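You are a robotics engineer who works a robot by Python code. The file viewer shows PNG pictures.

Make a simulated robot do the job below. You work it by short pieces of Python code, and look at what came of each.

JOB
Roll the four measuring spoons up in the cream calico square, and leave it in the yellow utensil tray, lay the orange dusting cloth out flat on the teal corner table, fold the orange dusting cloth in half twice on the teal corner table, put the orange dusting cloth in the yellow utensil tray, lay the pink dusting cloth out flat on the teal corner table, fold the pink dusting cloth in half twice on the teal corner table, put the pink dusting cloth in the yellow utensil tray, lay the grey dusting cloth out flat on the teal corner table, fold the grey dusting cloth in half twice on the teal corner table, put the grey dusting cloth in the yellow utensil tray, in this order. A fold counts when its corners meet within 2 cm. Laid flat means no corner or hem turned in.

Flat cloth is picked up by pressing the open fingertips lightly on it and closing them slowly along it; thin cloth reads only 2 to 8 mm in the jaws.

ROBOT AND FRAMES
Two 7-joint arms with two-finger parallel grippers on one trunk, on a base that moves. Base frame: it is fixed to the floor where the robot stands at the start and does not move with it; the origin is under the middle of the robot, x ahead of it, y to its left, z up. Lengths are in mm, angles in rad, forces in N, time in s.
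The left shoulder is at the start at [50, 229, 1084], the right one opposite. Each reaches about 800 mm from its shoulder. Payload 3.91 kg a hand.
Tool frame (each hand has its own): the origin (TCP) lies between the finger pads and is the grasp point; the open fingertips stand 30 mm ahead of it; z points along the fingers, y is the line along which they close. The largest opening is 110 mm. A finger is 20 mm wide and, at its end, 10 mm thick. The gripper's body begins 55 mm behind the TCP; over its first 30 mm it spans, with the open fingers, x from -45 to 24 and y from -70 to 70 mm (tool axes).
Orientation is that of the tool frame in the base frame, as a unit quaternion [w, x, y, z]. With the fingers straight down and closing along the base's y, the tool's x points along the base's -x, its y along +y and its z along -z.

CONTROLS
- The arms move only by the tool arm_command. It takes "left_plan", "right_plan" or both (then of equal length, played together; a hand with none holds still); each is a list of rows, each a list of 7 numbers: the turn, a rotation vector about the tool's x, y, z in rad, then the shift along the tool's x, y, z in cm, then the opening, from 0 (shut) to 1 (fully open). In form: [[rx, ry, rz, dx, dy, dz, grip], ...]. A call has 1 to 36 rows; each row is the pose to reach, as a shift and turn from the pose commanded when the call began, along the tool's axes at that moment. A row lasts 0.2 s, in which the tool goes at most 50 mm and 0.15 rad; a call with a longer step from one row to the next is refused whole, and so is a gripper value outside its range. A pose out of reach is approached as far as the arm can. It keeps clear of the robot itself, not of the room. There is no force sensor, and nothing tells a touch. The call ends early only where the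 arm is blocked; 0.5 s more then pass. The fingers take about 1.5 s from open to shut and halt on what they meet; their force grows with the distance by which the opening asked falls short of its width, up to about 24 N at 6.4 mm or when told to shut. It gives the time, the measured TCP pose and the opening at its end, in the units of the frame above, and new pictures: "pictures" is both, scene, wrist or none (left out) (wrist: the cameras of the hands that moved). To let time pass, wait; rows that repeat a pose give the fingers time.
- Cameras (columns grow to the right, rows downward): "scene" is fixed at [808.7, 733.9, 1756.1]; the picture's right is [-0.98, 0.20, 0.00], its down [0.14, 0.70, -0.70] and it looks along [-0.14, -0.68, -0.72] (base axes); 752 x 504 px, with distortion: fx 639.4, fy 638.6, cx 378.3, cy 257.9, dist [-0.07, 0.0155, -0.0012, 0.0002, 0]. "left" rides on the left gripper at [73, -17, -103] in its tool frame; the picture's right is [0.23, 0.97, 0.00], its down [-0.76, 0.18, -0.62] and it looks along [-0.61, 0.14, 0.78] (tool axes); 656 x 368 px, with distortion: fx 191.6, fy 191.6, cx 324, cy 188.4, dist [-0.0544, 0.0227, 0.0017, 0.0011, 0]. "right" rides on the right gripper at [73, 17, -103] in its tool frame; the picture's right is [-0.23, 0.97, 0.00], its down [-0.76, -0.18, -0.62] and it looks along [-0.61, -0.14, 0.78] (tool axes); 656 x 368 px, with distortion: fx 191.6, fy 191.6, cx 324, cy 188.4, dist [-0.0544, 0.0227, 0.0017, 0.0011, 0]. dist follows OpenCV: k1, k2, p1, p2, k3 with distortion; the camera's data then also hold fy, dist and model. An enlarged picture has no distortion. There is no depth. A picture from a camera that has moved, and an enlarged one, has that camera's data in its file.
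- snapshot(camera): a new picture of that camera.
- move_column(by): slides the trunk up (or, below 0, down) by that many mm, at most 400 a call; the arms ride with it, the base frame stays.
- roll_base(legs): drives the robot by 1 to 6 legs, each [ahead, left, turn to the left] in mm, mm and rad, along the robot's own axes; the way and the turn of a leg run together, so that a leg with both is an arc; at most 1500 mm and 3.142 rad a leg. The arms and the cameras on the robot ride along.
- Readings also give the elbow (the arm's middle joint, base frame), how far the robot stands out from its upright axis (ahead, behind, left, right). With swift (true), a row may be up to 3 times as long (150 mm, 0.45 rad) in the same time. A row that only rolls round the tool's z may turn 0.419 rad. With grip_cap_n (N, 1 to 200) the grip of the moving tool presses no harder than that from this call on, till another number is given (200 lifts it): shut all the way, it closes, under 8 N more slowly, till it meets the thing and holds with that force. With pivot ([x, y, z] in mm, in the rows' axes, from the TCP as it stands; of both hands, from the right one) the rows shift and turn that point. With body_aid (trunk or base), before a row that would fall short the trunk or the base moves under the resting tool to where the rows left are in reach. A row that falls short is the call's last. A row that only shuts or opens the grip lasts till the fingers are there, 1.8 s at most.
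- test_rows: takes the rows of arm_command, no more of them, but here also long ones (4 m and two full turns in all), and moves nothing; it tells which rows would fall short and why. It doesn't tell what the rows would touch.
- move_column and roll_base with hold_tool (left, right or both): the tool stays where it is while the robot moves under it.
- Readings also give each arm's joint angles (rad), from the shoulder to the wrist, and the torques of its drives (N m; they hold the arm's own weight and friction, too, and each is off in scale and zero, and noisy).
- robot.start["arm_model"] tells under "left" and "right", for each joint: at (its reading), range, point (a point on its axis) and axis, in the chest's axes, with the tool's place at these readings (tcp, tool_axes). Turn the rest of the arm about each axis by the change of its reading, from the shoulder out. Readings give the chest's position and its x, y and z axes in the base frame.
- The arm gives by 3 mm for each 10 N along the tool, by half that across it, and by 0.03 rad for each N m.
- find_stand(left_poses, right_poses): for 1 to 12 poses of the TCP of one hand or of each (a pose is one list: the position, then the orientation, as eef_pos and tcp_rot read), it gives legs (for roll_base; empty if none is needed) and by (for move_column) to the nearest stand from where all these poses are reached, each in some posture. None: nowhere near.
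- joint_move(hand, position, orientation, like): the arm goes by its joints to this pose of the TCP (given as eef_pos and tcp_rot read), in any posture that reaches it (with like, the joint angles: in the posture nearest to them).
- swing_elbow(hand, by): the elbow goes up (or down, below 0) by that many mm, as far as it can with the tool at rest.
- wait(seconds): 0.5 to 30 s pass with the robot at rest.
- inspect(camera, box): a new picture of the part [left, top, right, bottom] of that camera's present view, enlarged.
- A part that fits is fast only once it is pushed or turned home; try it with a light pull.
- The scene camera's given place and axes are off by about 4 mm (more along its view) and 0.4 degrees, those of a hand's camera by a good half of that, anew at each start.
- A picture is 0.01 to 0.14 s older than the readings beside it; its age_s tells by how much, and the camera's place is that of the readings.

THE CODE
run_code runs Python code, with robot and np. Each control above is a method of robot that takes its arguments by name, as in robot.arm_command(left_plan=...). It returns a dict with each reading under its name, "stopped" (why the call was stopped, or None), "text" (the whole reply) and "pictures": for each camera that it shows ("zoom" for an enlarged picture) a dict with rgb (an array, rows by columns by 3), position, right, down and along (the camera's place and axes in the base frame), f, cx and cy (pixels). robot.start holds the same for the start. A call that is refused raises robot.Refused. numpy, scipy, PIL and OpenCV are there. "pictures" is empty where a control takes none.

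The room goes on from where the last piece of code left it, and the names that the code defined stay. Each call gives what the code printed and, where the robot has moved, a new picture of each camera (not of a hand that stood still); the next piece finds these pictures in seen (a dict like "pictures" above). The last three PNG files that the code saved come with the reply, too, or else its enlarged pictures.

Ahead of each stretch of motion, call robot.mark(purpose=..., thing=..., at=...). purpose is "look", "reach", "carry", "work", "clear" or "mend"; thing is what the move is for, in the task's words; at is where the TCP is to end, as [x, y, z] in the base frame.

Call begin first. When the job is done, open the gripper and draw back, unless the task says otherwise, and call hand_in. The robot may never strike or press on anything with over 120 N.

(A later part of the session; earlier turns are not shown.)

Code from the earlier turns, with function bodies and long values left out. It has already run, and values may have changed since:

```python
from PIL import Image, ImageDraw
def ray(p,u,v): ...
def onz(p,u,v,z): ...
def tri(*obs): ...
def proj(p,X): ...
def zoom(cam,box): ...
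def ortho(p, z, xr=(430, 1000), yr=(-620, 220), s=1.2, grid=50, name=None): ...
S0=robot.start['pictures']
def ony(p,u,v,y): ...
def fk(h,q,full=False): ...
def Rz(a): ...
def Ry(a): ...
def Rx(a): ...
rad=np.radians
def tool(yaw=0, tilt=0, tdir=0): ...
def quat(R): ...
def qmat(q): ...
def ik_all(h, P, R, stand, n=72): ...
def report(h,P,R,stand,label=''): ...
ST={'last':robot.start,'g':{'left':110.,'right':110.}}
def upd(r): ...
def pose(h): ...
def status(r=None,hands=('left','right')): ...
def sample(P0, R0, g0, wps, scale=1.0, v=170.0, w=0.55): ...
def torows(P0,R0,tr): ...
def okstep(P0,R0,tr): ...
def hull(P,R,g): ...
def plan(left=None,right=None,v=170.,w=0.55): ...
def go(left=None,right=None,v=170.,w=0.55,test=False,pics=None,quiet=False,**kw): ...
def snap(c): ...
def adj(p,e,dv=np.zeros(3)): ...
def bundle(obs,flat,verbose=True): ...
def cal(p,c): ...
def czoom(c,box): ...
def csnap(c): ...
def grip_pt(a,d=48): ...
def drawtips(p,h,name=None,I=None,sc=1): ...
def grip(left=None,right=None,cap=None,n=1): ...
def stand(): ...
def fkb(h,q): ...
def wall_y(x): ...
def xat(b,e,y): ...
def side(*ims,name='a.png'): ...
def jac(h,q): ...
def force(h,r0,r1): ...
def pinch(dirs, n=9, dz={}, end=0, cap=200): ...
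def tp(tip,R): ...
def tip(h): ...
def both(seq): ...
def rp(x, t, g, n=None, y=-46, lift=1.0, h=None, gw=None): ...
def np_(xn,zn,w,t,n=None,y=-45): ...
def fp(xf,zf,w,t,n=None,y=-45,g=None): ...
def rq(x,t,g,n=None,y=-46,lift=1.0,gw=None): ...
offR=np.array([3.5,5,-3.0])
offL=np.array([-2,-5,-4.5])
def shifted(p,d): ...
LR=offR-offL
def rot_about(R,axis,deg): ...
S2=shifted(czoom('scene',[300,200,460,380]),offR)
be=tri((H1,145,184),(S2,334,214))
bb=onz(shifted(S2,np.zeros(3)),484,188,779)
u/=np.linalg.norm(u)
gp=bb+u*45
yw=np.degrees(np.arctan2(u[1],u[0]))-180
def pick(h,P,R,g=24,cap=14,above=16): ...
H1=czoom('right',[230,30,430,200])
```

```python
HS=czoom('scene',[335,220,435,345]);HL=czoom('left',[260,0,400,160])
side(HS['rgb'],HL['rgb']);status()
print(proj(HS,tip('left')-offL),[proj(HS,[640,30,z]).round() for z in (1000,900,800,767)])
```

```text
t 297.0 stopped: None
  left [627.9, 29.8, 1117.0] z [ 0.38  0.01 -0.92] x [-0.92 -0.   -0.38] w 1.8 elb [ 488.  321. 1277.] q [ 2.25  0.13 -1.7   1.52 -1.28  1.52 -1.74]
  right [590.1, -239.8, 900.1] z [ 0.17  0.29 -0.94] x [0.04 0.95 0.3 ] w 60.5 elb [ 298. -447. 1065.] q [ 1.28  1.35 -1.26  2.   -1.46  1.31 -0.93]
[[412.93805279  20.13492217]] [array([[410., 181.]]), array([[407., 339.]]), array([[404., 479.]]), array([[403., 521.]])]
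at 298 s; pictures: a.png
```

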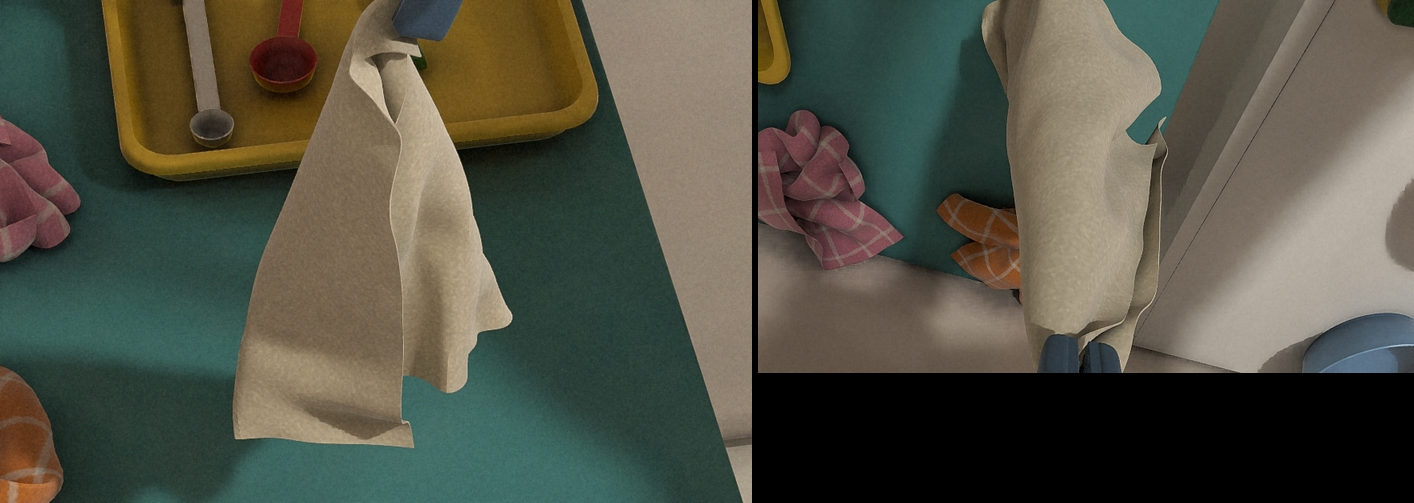

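```python
RR=tool(-100,72,80)
wp=[(tp([615,-125,935],RR),RR,50,10)]
go(right=wp,test=True)
robot.mark(purpose='mend',thing='cream calico square, second corner',at=[610,-150,945])
go(right=wp)
H1=czoom('right',[200,0,460,230]);Image.fromarray(H1['rgb']).resize((1312,746),Image.BICUBIC).save('a.png')
```

```text
right rows 10 min tip z 866 body z 918 max x 671 y -331..-116
every row is in reach
t 300.0 stopped: None
  right [610.3, -153.4, 944.9] z [ 0.17  0.94 -0.31] x [0.05 0.3  0.95] w 54.1 elb [ 302. -443. 1040.] q [ 1.03  1.3  -1.2   1.81 -0.48  0.94 -1.48]
at 300 s; pictures: scene, right, a.png
```

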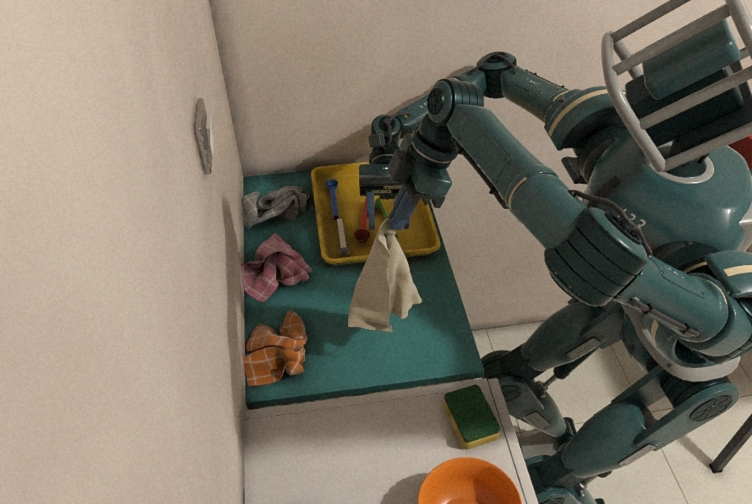

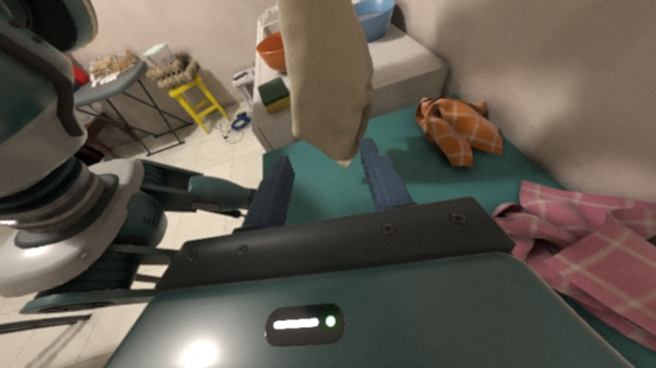

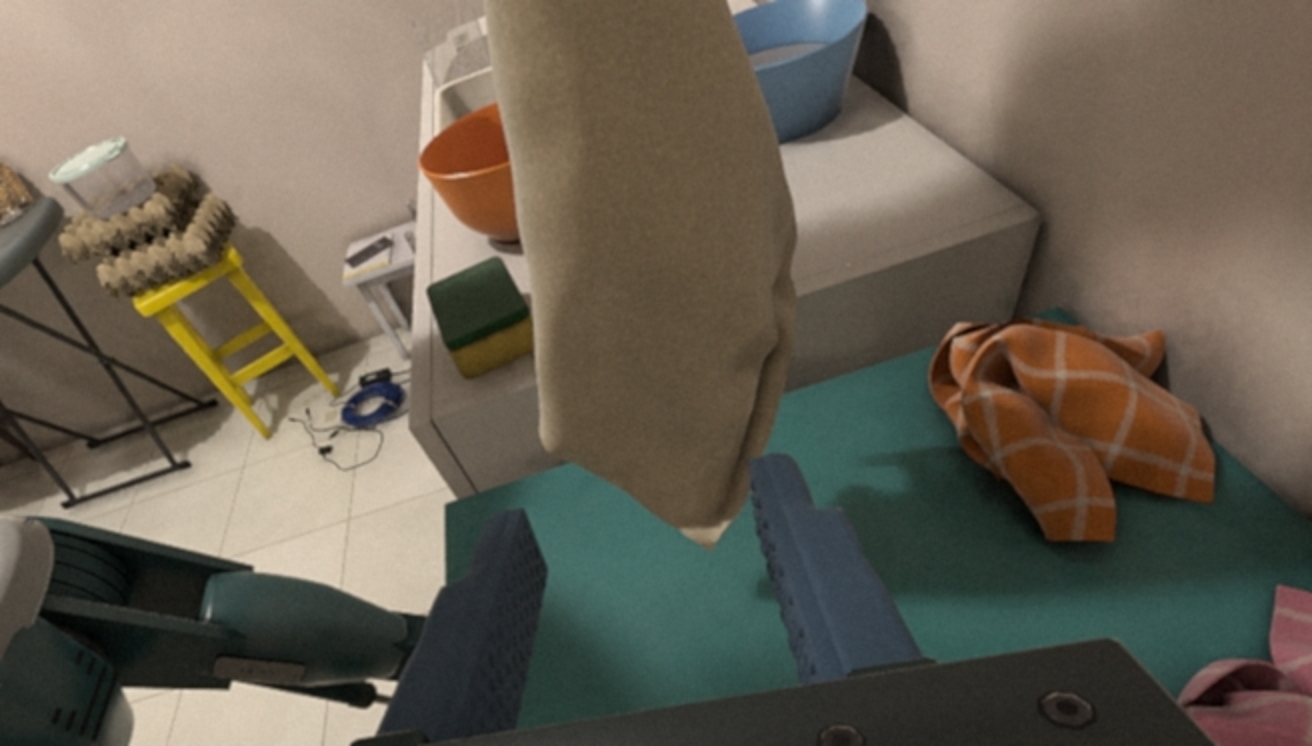

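```python
HS=shifted(czoom('scene',[335,220,435,345]),offR)
def epi(pa,uvs,pb,zs=range(760,1000,20),name=None,sc=1):
    I=Image.fromarray(pb['rgb']).resize((pb['rgb'].shape[1]*sc,pb['rgb'].shape[0]*sc),Image.BICUBIC);d=ImageDraw.Draw(I)
    for uv,c in zip(uvs,['red','cyan','yellow','magenta','lime','white']):
        X=np.array([onz(pa,*uv,z) for z in zs]);q=proj(pb,X)*sc
        d.line([tuple(a) for a in q],fill=c)
        for a,z in zip(q,zs): d.ellipse([a[0]-2,a[1]-2,a[0]+2,a[1]+2],fill=c);d.text((a[0]+4,a[1]-4),str(z),fill=c)
    if name: I.save(name)
    return I
side(epi(H1,[(355,273),(273,223)],HS),epi(HS,[(412,446),(236,437),(460,390),(512,320)],H1,sc=1))
```

```text
at 300 s; pictures: a.png
```

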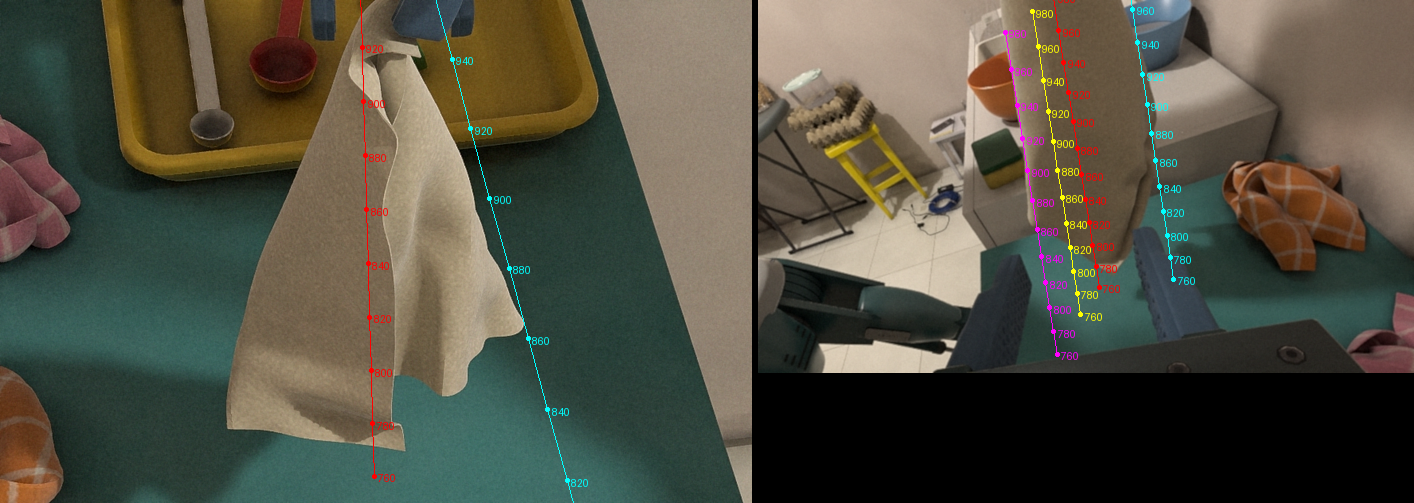

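```python
RL=tool(80)
go(left=[(tp([640,40,1100],RL),RL,0,14)],right=[(tp([612,-110,905],RR),RR,36,14)])
upd(robot.wait(seconds=1.0))
HS=shifted(czoom('scene',[335,215,445,350]),offR);H1=czoom('right',[220,0,440,200])
side(H1['rgb'],HS['rgb'])
```

```text
t 303.6 stopped: None
  left [640.3, 39.9, 1129.9] z [ 0. -0. -1.] x [-0.18 -0.98  0.  ] w 1.8 elb [ 490.  297. 1274.] q [ 2.24  0.05 -1.81  1.14 -0.88  1.68 -0.65]
  right [606.7, -138.2, 914.3] z [ 0.16  0.94 -0.31] x [0.06 0.3  0.95] w 36.1 elb [ 308. -440. 1028.] q [ 0.97  1.27 -1.22  1.82 -0.48  0.88 -1.54]
at 305 s; pictures: scene, right, left, a.png
```

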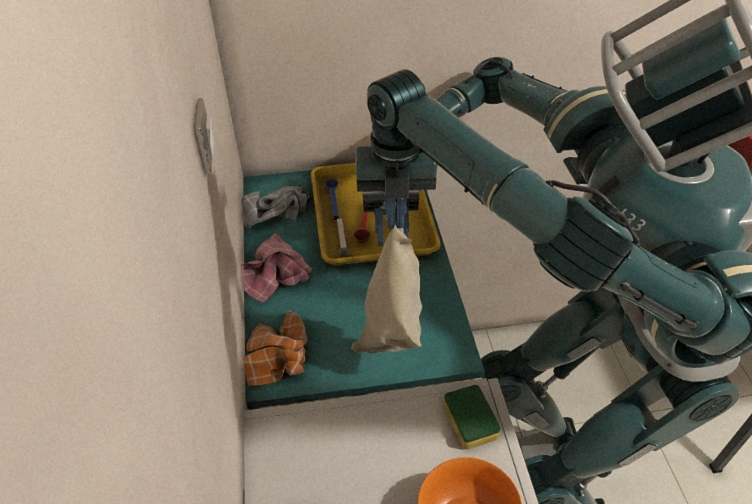

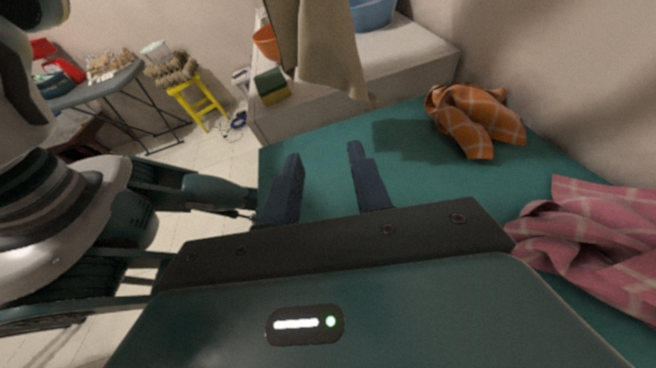

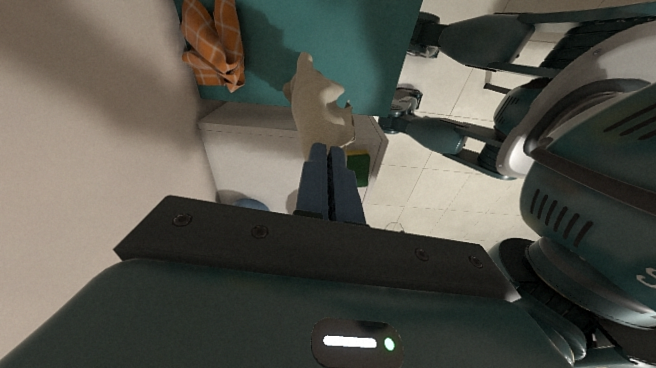

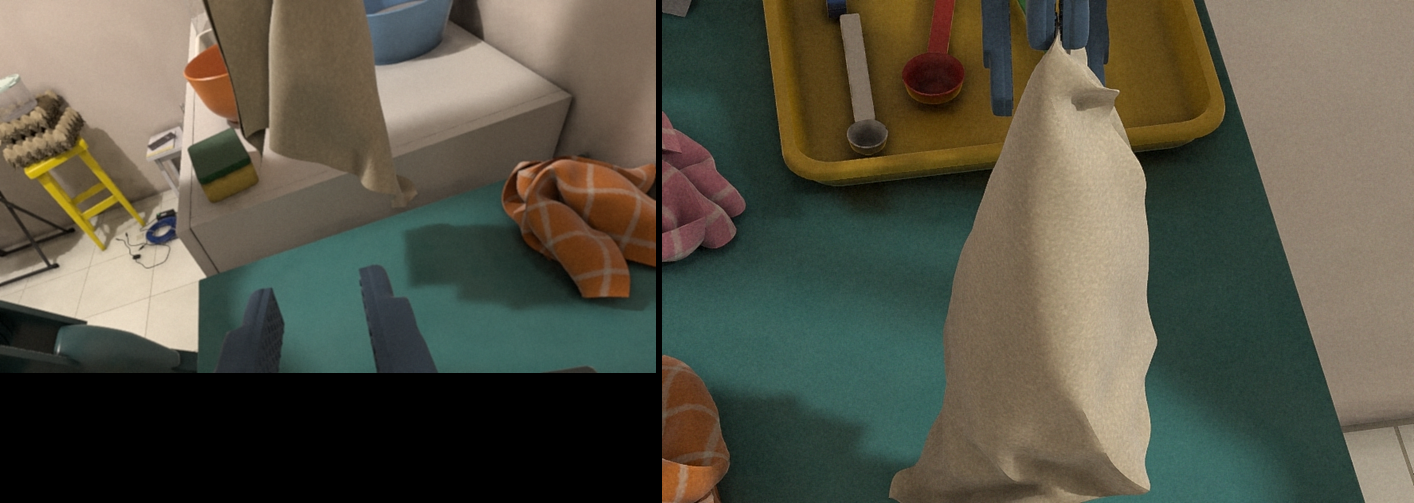

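```python
HL=shifted(czoom('left',[275,45,385,155]),LR);H1=czoom('right',[245,10,385,120])
side(HL['rgb'],H1['rgb'])
```

```text
at 306 s; pictures: a.png
```

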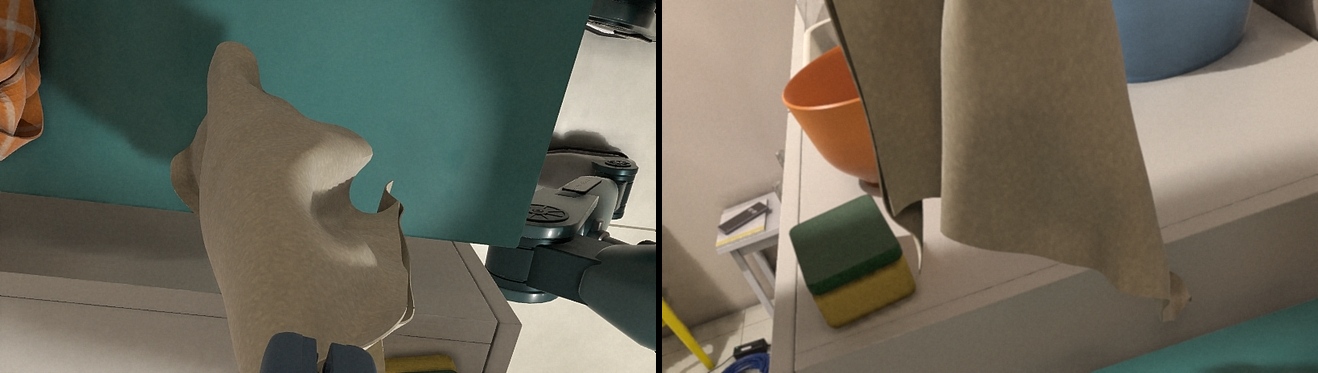

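```python
for a in ((258,285),(230,208),(262,245),(280,197),(280,232)):
    print(a,[ (np.round(tri((H1,*a),(HL,*b))[0]).tolist(),tri((H1,*a),(HL,*b))[1][0]) for b in ((390,181),(402,205),(378,212),(372,153))])
H1b=czoom('right',[265,35,325,110]);HLb=shifted(czoom('left',[325,85,370,135]),LR)
side(HLb['rgb'],H1b['rgb']);side(epi(H1,[(258,285),(230,208),(280,232)],HLb,zs=range(800,920,10)),name='b.png')
```

```text
(258, 285) [([599.0, 54.0, 882.0], 1.7), ([595.0, 66.0, 876.0], 2.4), ([600.0, 72.0, 872.0], 3.7), ([605.0, 40.0, 888.0], 7.2)]
(230, 208) [([602.0, 46.0, 916.0], 3.7), ([598.0, 57.0, 912.0], 0.0), ([603.0, 62.0, 910.0], 5.6), ([607.0, 34.0, 920.0], 8.5)]
(262, 245) [([604.0, 50.0, 899.0], 0.9), ([600.0, 61.0, 894.0], 4.9), ([606.0, 67.0, 891.0], 0.8), ([610.0, 37.0, 904.0], 4.4)]
(280, 197) [([612.0, 45.0, 916.0], 6.1), ([608.0, 56.0, 913.0], 10.1), ([613.0, 61.0, 909.0], 4.8), ([617.0, 34.0, 919.0], 0.8)]
(280, 232) [([609.0, 48.0, 902.0], 5.0), ([605.0, 59.0, 898.0], 9.1), ([610.0, 65.0, 894.0], 3.5), ([614.0, 37.0, 906.0], 0.5)]
at 306 s; pictures: a.png, b.png
```

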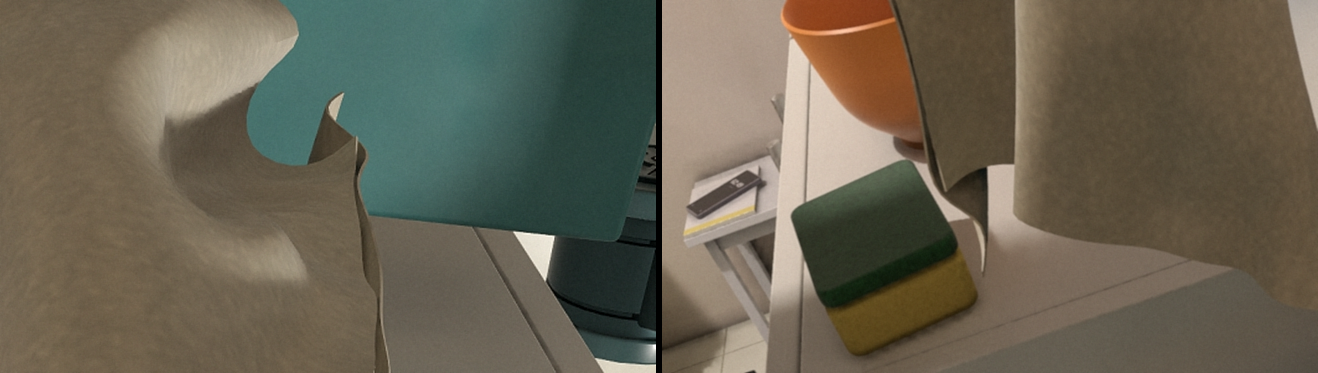

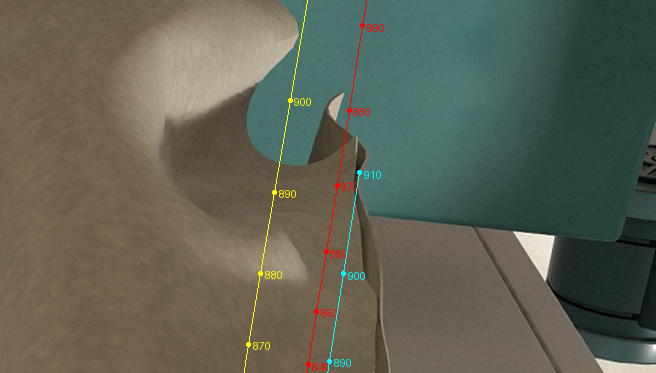

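```python
RR=tool(-104,87,76)
hd=np.array([np.cos(rad(76)),np.sin(rad(76)),0])
B=np.array([600,54,890.])
wp=[(tp(B-hd*45,RR),RR,26,6),(tp(B+hd*19,RR),RR,24,4)]
r=go(right=wp)
side(czoom('left',[305,65,390,155])['rgb'],czoom('right',[260,90,400,200])['rgb'])
```

```text
t 308.3 stopped: None
  right [598.0, 43.4, 890.8] z [ 0.24  0.97 -0.06] x [0.01 0.05 1.  ] w 23.7 elb [ 375. -380.  946.] q [ 0.83  0.88 -1.28  1.96 -0.39  0.34 -1.75]
at 308 s; pictures: scene, right, a.png
```

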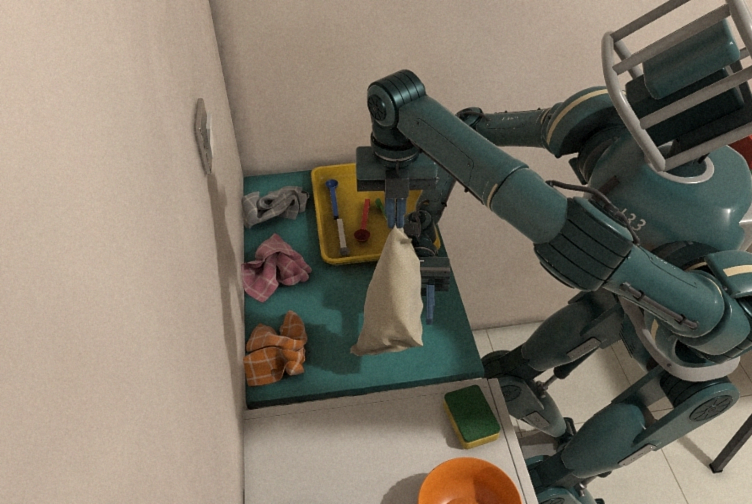

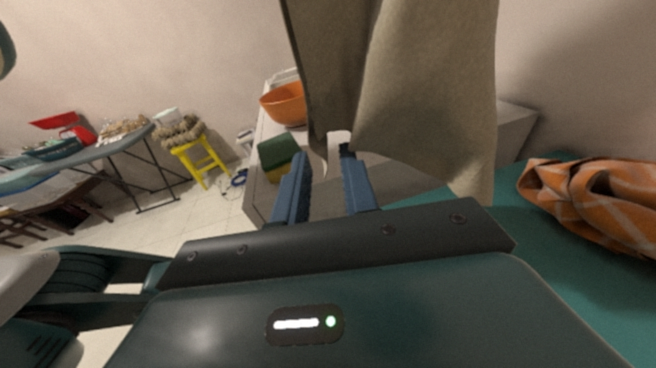

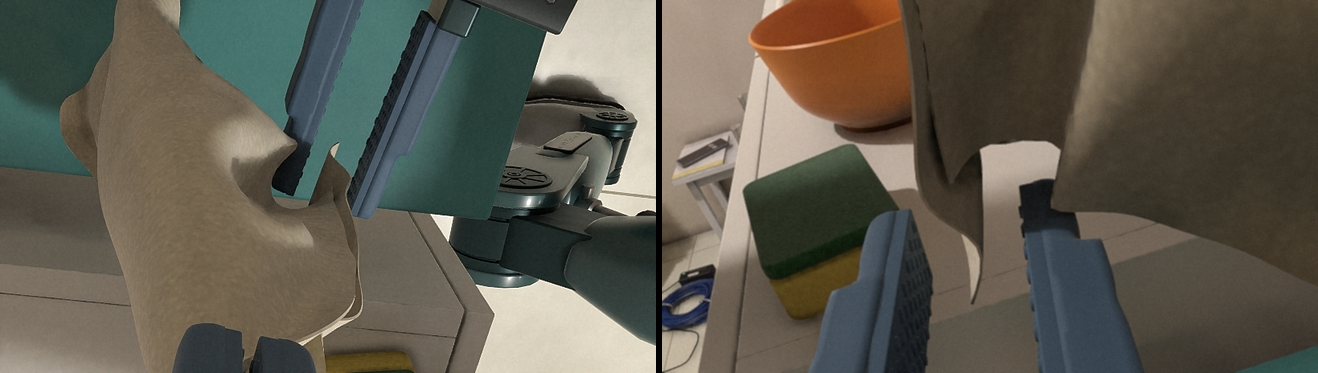

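```python
grip(right=0,cap=200)
if ST['last']['right_width']>0.5:
    R1=tool(-98,65,82);R2=tool(-94,30,86)
    L1=tool(10);L2=tool(-62)
    Rw=[(tp([580,-20,945],R1),R1,0,9),(tp([560,-143,1035],R2),R2,0,11)]
    Lw=[(tp([610,62,1085],L1),L1,0,9),(tp([572,66,1035],L2),L2,0,11)]
    go(left=Lw,right=Rw,test=True)
    go(left=Lw,right=Rw)
side(czoom('scene',[340,150,520,370])['rgb'],czoom('right',[130,0,530,230])['rgb'])
```

```text
widths 1.8 1.8 None
left rows 24 min tip z 1035 body z 1120 max x 717 y -58..166
right rows 24 min tip z 881 body z 853 max x 652 y -267..72
every row is in reach
t 314.7 stopped: None
  left [572.2, 66.0, 1065.5] z [-0.   -0.01 -1.  ] x [-0.47  0.88 -0.  ] w 1.8 elb [ 528.  360. 1203.] q [ 1.96  0.26 -1.48  1.65 -1.17  1.71 -2.74]
  right [559.2, -158.8, 1060.9] z [ 0.03  0.51 -0.86] x [0.06 0.86 0.51] w 1.8 elb [ 327. -434. 1139.] q [ 2.03  1.22 -1.64  1.96 -0.92  1.45 -0.74]
at 315 s; pictures: scene, right, left, a.png
```

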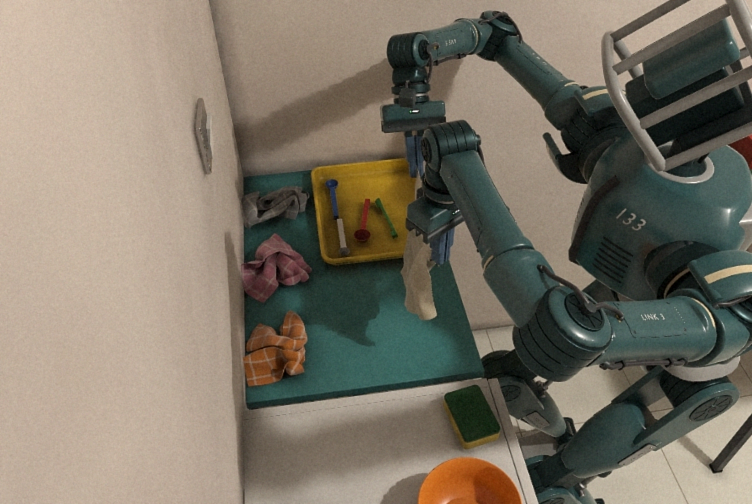

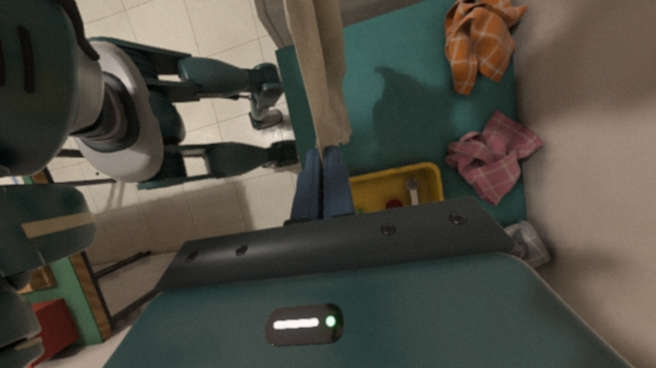

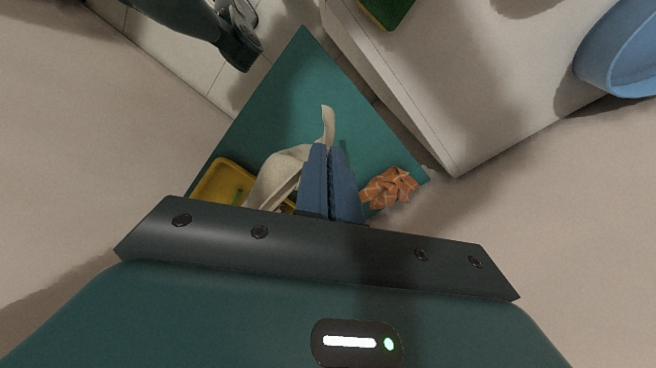

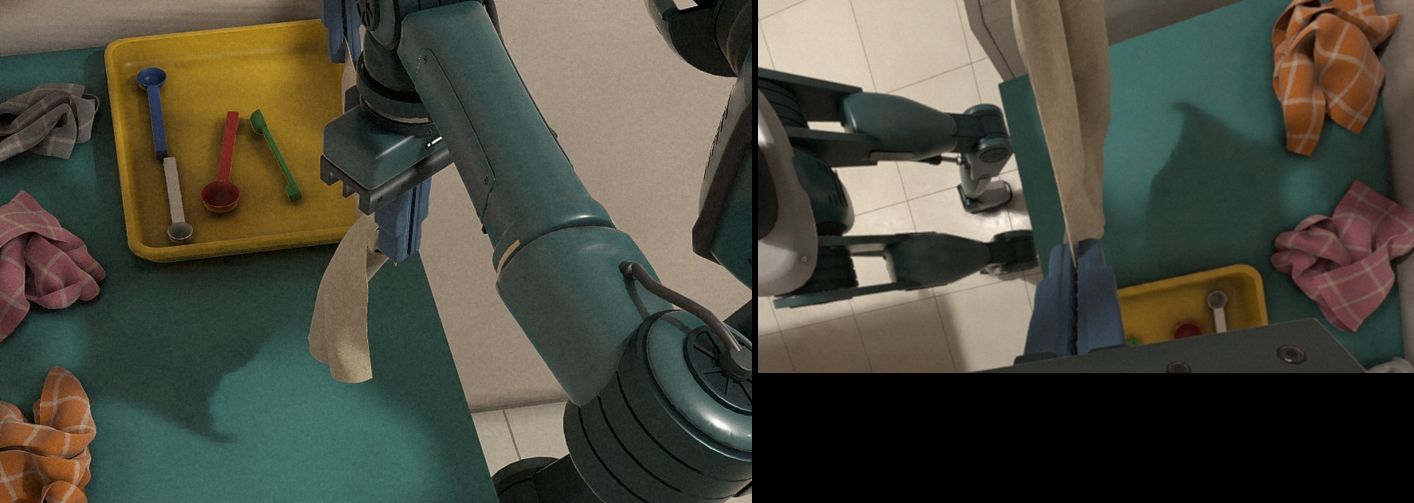

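```python
side(czoom('left',[230,90,380,220])['rgb'],czoom('right',[270,60,380,170])['rgb'])
side(czoom('scene',[385,215,465,330])['rgb'],czoom('scene',[300,260,440,370])['rgb'],name='b.png')
```

```text
at 318 s; pictures: a.png, b.png
```

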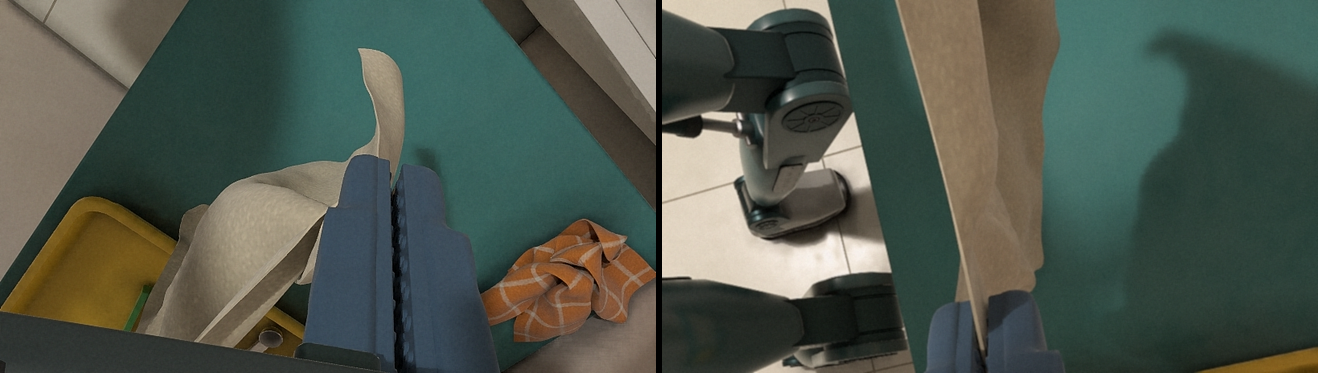

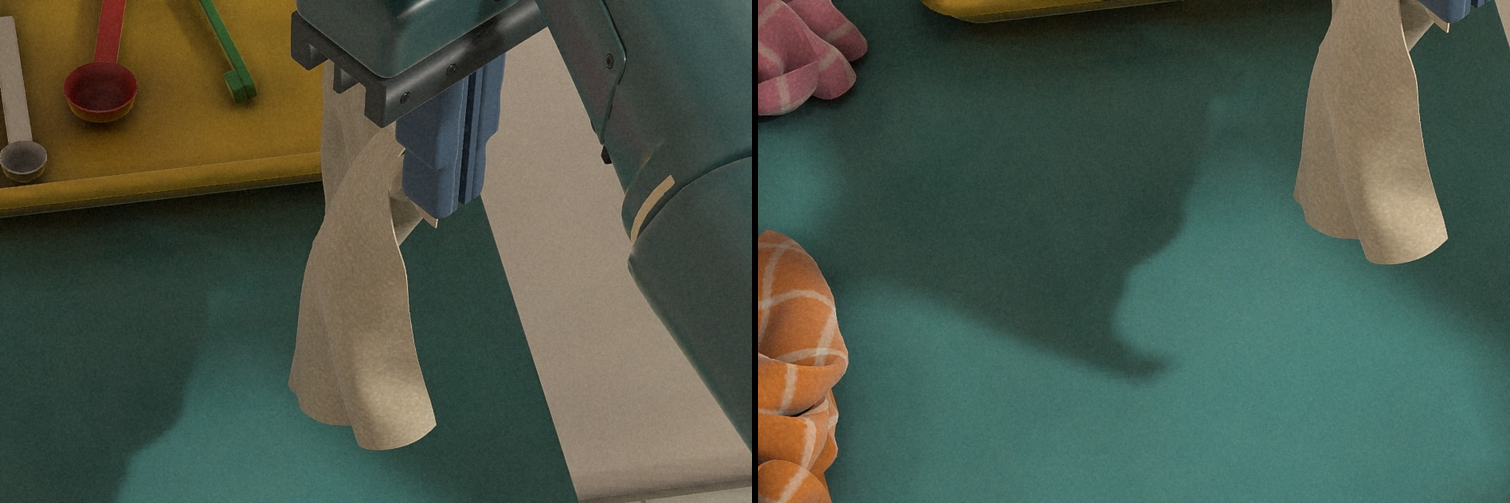

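```python
def laypath(pts,yl,yr,RLs,RRs,gl=0,gr=0):
    L=[];Rr=[]
    for (x,z,n),RL,RR in zip(pts,RLs,RRs):
        sk=(yl-yr)/2*0.05
        L.append((tp([x+sk-2,yl-(x-750)*0.05,z-1.5],RL),RL,gl,n));Rr.append((tp([x-sk+3,yr-(x-750)*0.05,z],RR),RR,gr,n))
    return dict(left=L,right=Rr)
pts=[(470,1030,5),(452,975,3),(520,925,4),(640,840,6),(722,790,4),(750,772,3)]
RLs=[tool(-62,t,0) for t in (0,0,0,0,0,0)];RRs=[tool(-94,t,86) for t in (32,32,30,22,14,8)]
a=laypath(pts,60,-156,RLs,RRs)
go(**a,test=True)
robot.mark(purpose='mend',thing='cream calico square, laid flat again',at=[748,-160,802])
go(**a)
side(czoom('scene',[310,245,500,390])['rgb'],czoom('right',[100,0,500,230])['rgb'])
```

```text
left rows 25 min tip z 770 body z 855 max x 836 y -13..175
right rows 25 min tip z 771 body z 850 max x 818 y -270..-79
left hand would fall short: row 20, 21, 22, 23, 24, 25 (row 20: joint 7 at its end (1 is at the shoulder); short by 14.0 mm and 0.0 rad; another posture of the arm reaches the last pose; with body_aid the robot looks for a place from which the rows are in reach)
SHORT ['left', 'right'] time: 322.5
left_eef_pos: [675.7, 64.8, 848.3]
left_tcp_rot: [-0.002, 0.516, 0.857, -0.001]
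left_width: 1.8
left_joint angles: [1.525, 0.187, -1.66, 1.356, -1.592, 1.468, -3.011]
left_joint torques: [18.62, -0.18, 9.28, 0.06, -0.04, 0.08, 0.02]
left_elbow: [554.0, 336.9, 1069.9]
left hand out of reach, approached as far as the arm can: row 20 (row 20: joint 7 at its end (1 is at the shoulder); short by 14.0 mm and 0.0 rad)
right_eef_pos: [682.3, -162.3, 840.9]
right_tcp_rot: [-0.107, 0.722, 0.673, 0.116]
right_width: 1.8
right_joint angles: [1.674, 0.855, -1.925, 1.553, -1.227, 1.101, -0.967]
right_joint torques: [17.78, 0.01, 8.45, -0.42, 0.1, -0.27, 0.07]
right_elbow: [433.1, -376.0, 1100.9]
left joints allow a turn about the tool's z of: [0.0, -5.934]
right joints allow a turn about the tool's z of: [4.189, -2.094]
trunk travel left (down, up): [-304.0, 199.0]
robot x, y, heading: [182.4, 83.0, -0.039]
stands out: [560.0, 300.0, 330.0, 520.0]
chest position: [184.7, 85.2, 1086.0]
chest axes: [[0.9991, -0.0417, 0.0002], [0.0417, 0.9991, -0.0002], [-0.0002, 0.0002, 1.0]]
t 322.5 stopped: short
  left [675.7, 64.8, 848.3] z [-0.  0. -1.] x [-0.47  0.88  0.  ] w 1.8 elb [ 554.  337. 1070.] q [ 1.52  0.19 -1.66  1.36 -1.59  1.47 -3.01]
  right [682.3, -162.3, 840.9] z [ 0.02  0.31 -0.95] x [0.07 0.95 0.31] w 1.8 elb [ 433. -376. 1101.] q [ 1.67  0.86 -1.92  1.55 -1.23  1.1  -0.97]
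at 323 s; pictures: scene, right, left, a.png
```

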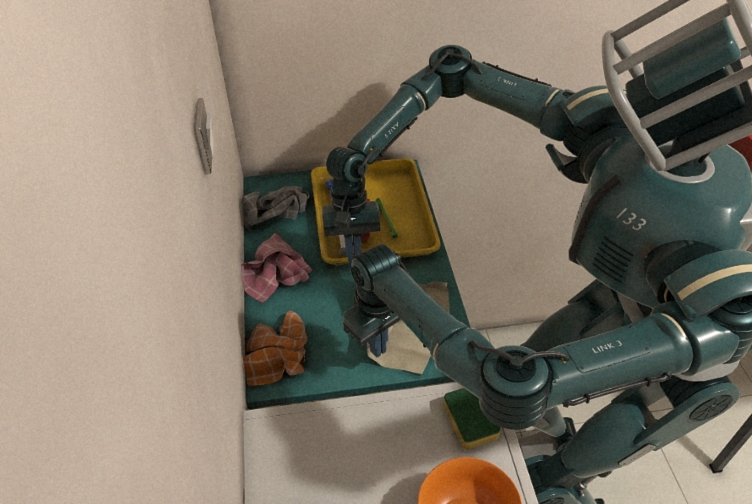

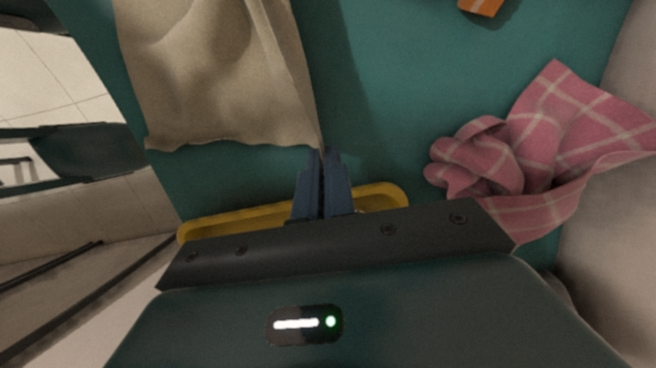

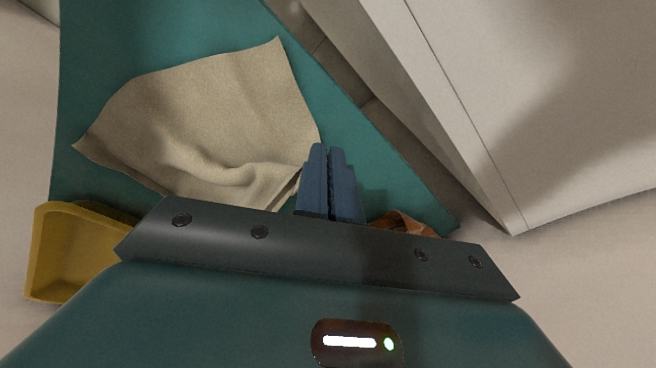

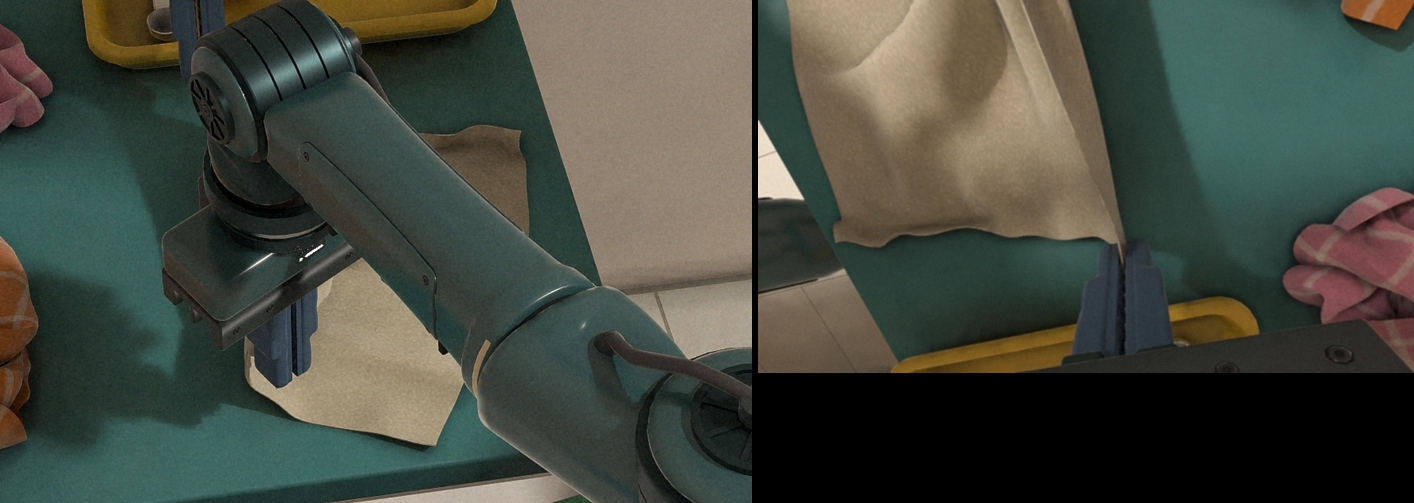

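```python
import inspect as _i
status()
p=csnap('scene')
from PIL import Image
Image.fromarray(p['rgb']).save('s.png')
z=czoom('scene',[300,130,560,330])
Image.fromarray(z['rgb']).save('z.png')
```

```text
t 322.5 stopped: short
  left [675.7, 64.8, 848.3] z [-0.  0. -1.] x [-0.47  0.88  0.  ] w 1.8 elb [ 554.  337. 1070.] q [ 1.52  0.19 -1.66  1.36 -1.59  1.47 -3.01]
  right [682.3, -162.3, 840.9] z [ 0.02  0.31 -0.95] x [0.07 0.95 0.31] w 1.8 elb [ 433. -376. 1101.] q [ 1.67  0.86 -1.92  1.55 -1.23  1.1  -0.97]
at 323 s; pictures: s.png, z.png
```

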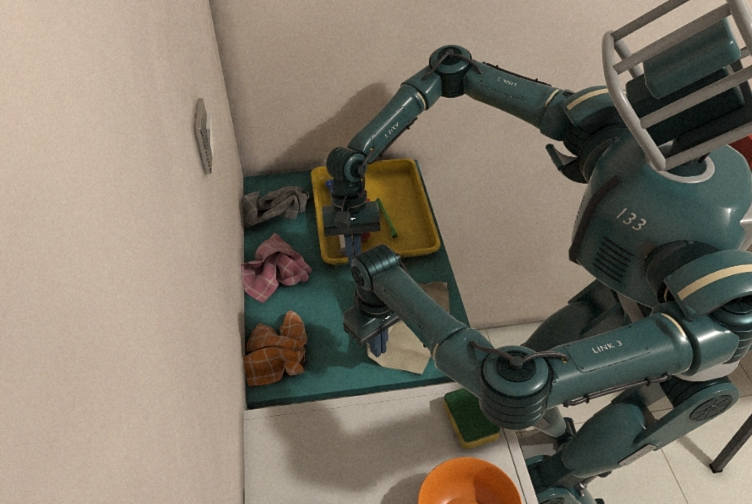

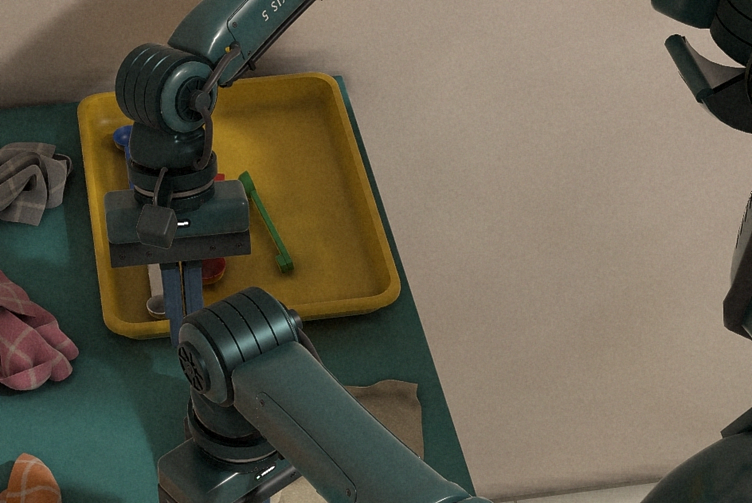

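```python
pl=csnap('left');pr=csnap('right')
side(pl['rgb'],pr['rgb'],name='a.png')
z=czoom('scene',[320,250,480,400]);Image.fromarray(z['rgb']).save('z.png')
side(ortho(pl,768,(420,820),(-220,160),1.4),ortho(pr,768,(420,820),(-220,160),1.4),name='b.png')
```

```text
at 323 s; pictures: a.png, z.png, b.png
```

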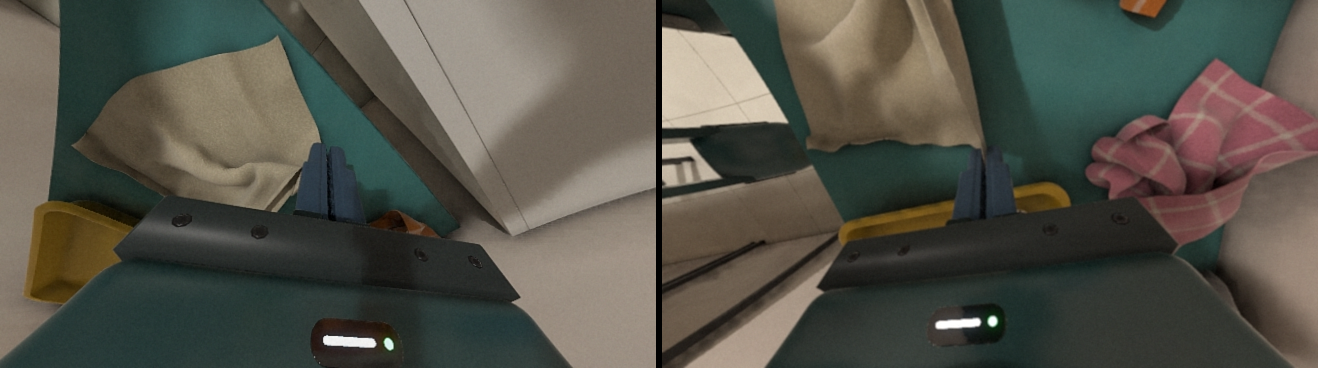

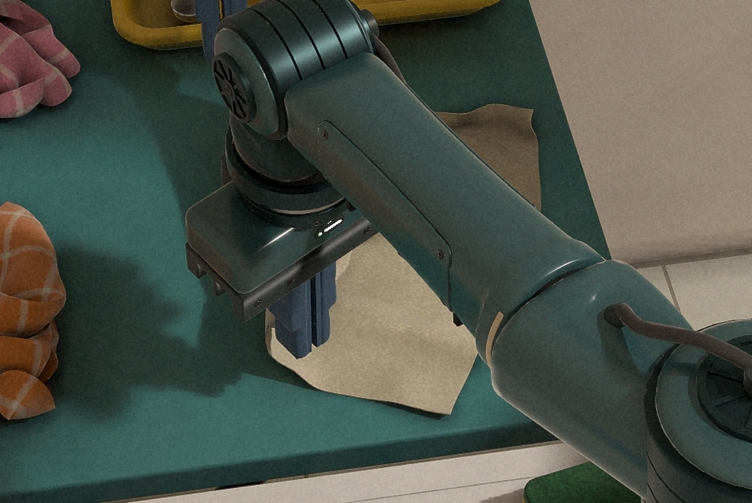

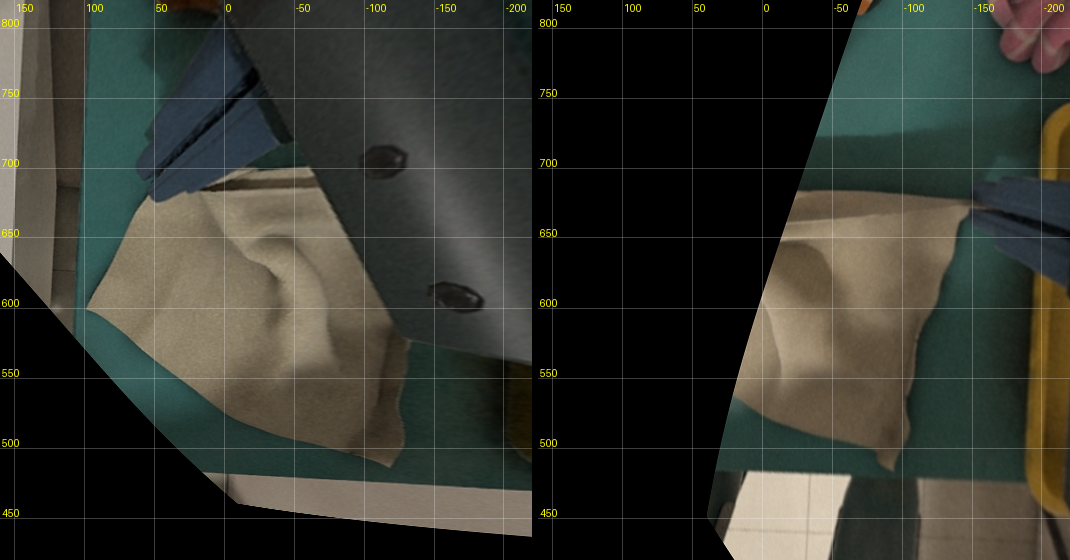

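```python
zl=czoom('left',[170,70,400,240]);zr=czoom('right',[100,0,380,200]);zs=czoom('scene',[350,310,440,390])
Image.fromarray(zl['rgb']).save('a.png');Image.fromarray(zr['rgb']).save('b.png');Image.fromarray(zs['rgb']).save('z.png')
for uv in [(450,413),(320,390),(270,355),(265,320),(533,107)]: print(uv,onz(z,*uv,768).round(),onz(z,*uv,800).round())
print(tip('left'),tip('right'))
```

```text
(450, 413) [597.  95. 768.] [604. 116. 800.]
(320, 390) [664.  66. 768.] [668.  88. 800.]
(270, 355) [686.  37. 768.] [690.  60. 800.]
(265, 320) [685.  13. 768.] [689.  36. 800.]
(533, 107) [ 489. -114.  768.] [500. -87. 800.]
[675.56629493  64.81049255 818.30029979] [ 683.00508188 -152.9724531   812.39561914]
at 323 s; pictures: a.png, b.png, z.png
```

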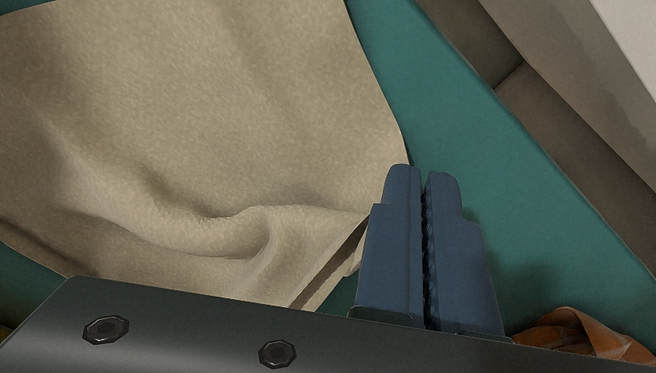

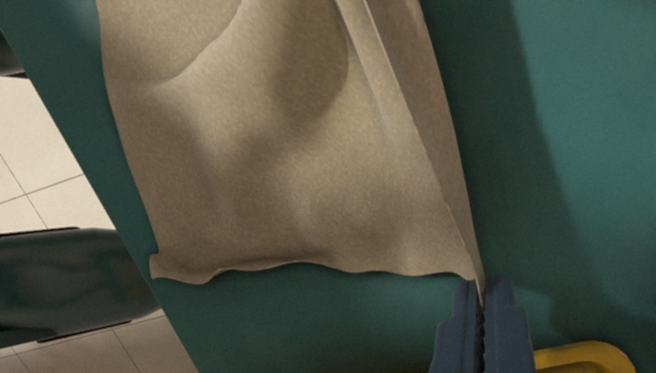

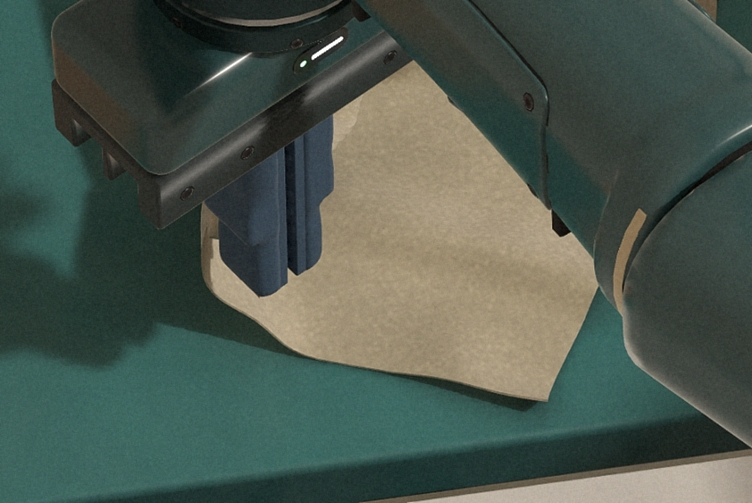

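```python
RRc=pose('right')[1]
RL1=tool(-45,15,0); RR1=rot_about(RRc,[0,1,0],-15)
print(RR1[:,2],RL1[:,2])
L=[(tp([640,64,930],tool(-50,8,0)),tool(-50,8,0),0,4),(tp([545,68,1035],RL1),RL1,0,4),(tp([470,72,1040],RL1),RL1,0,3)]
Rr=[(tp([640,-153,930],rot_about(RRc,[0,1,0],-8)),rot_about(RRc,[0,1,0],-8),0,4),(tp([538,-149,1037],RR1),RR1,0,4),(tp([462,-145,1042],RR1),RR1,0,3)]
go(left=L,right=Rr,test=True)
```

```text
[ 0.26861778  0.31091823 -0.91168763] [ 0.25881905  0.         -0.96592583]
left rows 11 min tip z 836 body z 920 max x 752 y -16..165
right rows 11 min tip z 828 body z 896 max x 744 y -250..-93
every row is in reach
at 323 s; pictures: scene
```

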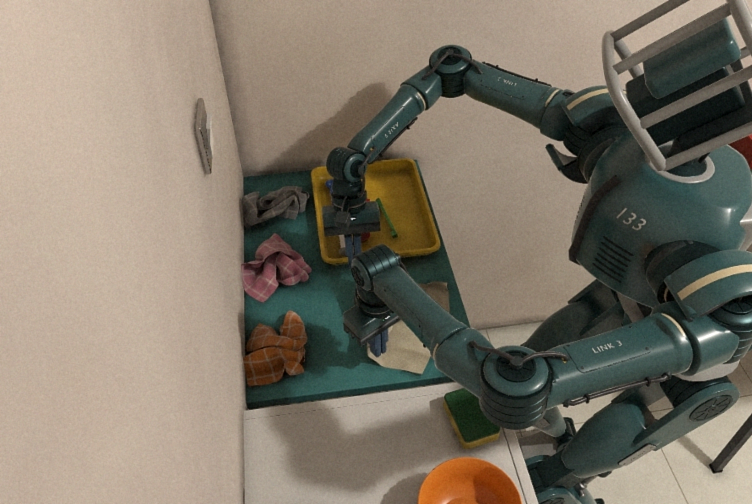

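```python
RL1=tool(-45,6,0); RR1=rot_about(RRc,[0,1,0],-5)
L=[(tp([640,64,930],tool(-52,3,0)),tool(-52,3,0),0,4),(tp([545,68,1030],RL1),RL1,0,4),(tp([466,72,1036],RL1),RL1,0,4)]
Rr=[(tp([640,-153,930],rot_about(RRc,[0,1,0],-3)),rot_about(RRc,[0,1,0],-3),0,4),(tp([538,-149,1032],RR1),RR1,0,4),(tp([458,-145,1038],RR1),RR1,0,4)]
robot.mark(purpose='mend',thing='cream calico square',at=[float(x) for x in L[-1][0]])
r=go(left=L,right=Rr)
pl=csnap('left');pr=csnap('right');side(pl['rgb'],pr['rgb'],name='a.png')
z=czoom('scene',[380,200,560,400]);Image.fromarray(z['rgb']).save('z.png')
```

```text
t 325.5 stopped: None
  left [462.1, 71.2, 1065.0] z [ 0.1   0.   -0.99] x [-0.7   0.71 -0.07] w 1.8 elb [ 525.  356. 1209.] q [ 1.98  0.24 -1.32  2.03 -1.16  1.72 -2.03]
  right [454.1, -153.9, 1065.5] z [ 0.11  0.31 -0.95] x [0.04 0.95 0.31] w 1.8 elb [ 280. -447. 1138.] q [ 2.26  1.35 -1.61  2.35 -0.94  1.58 -0.46]
at 326 s; pictures: scene, right, left, a.png, z.png
```

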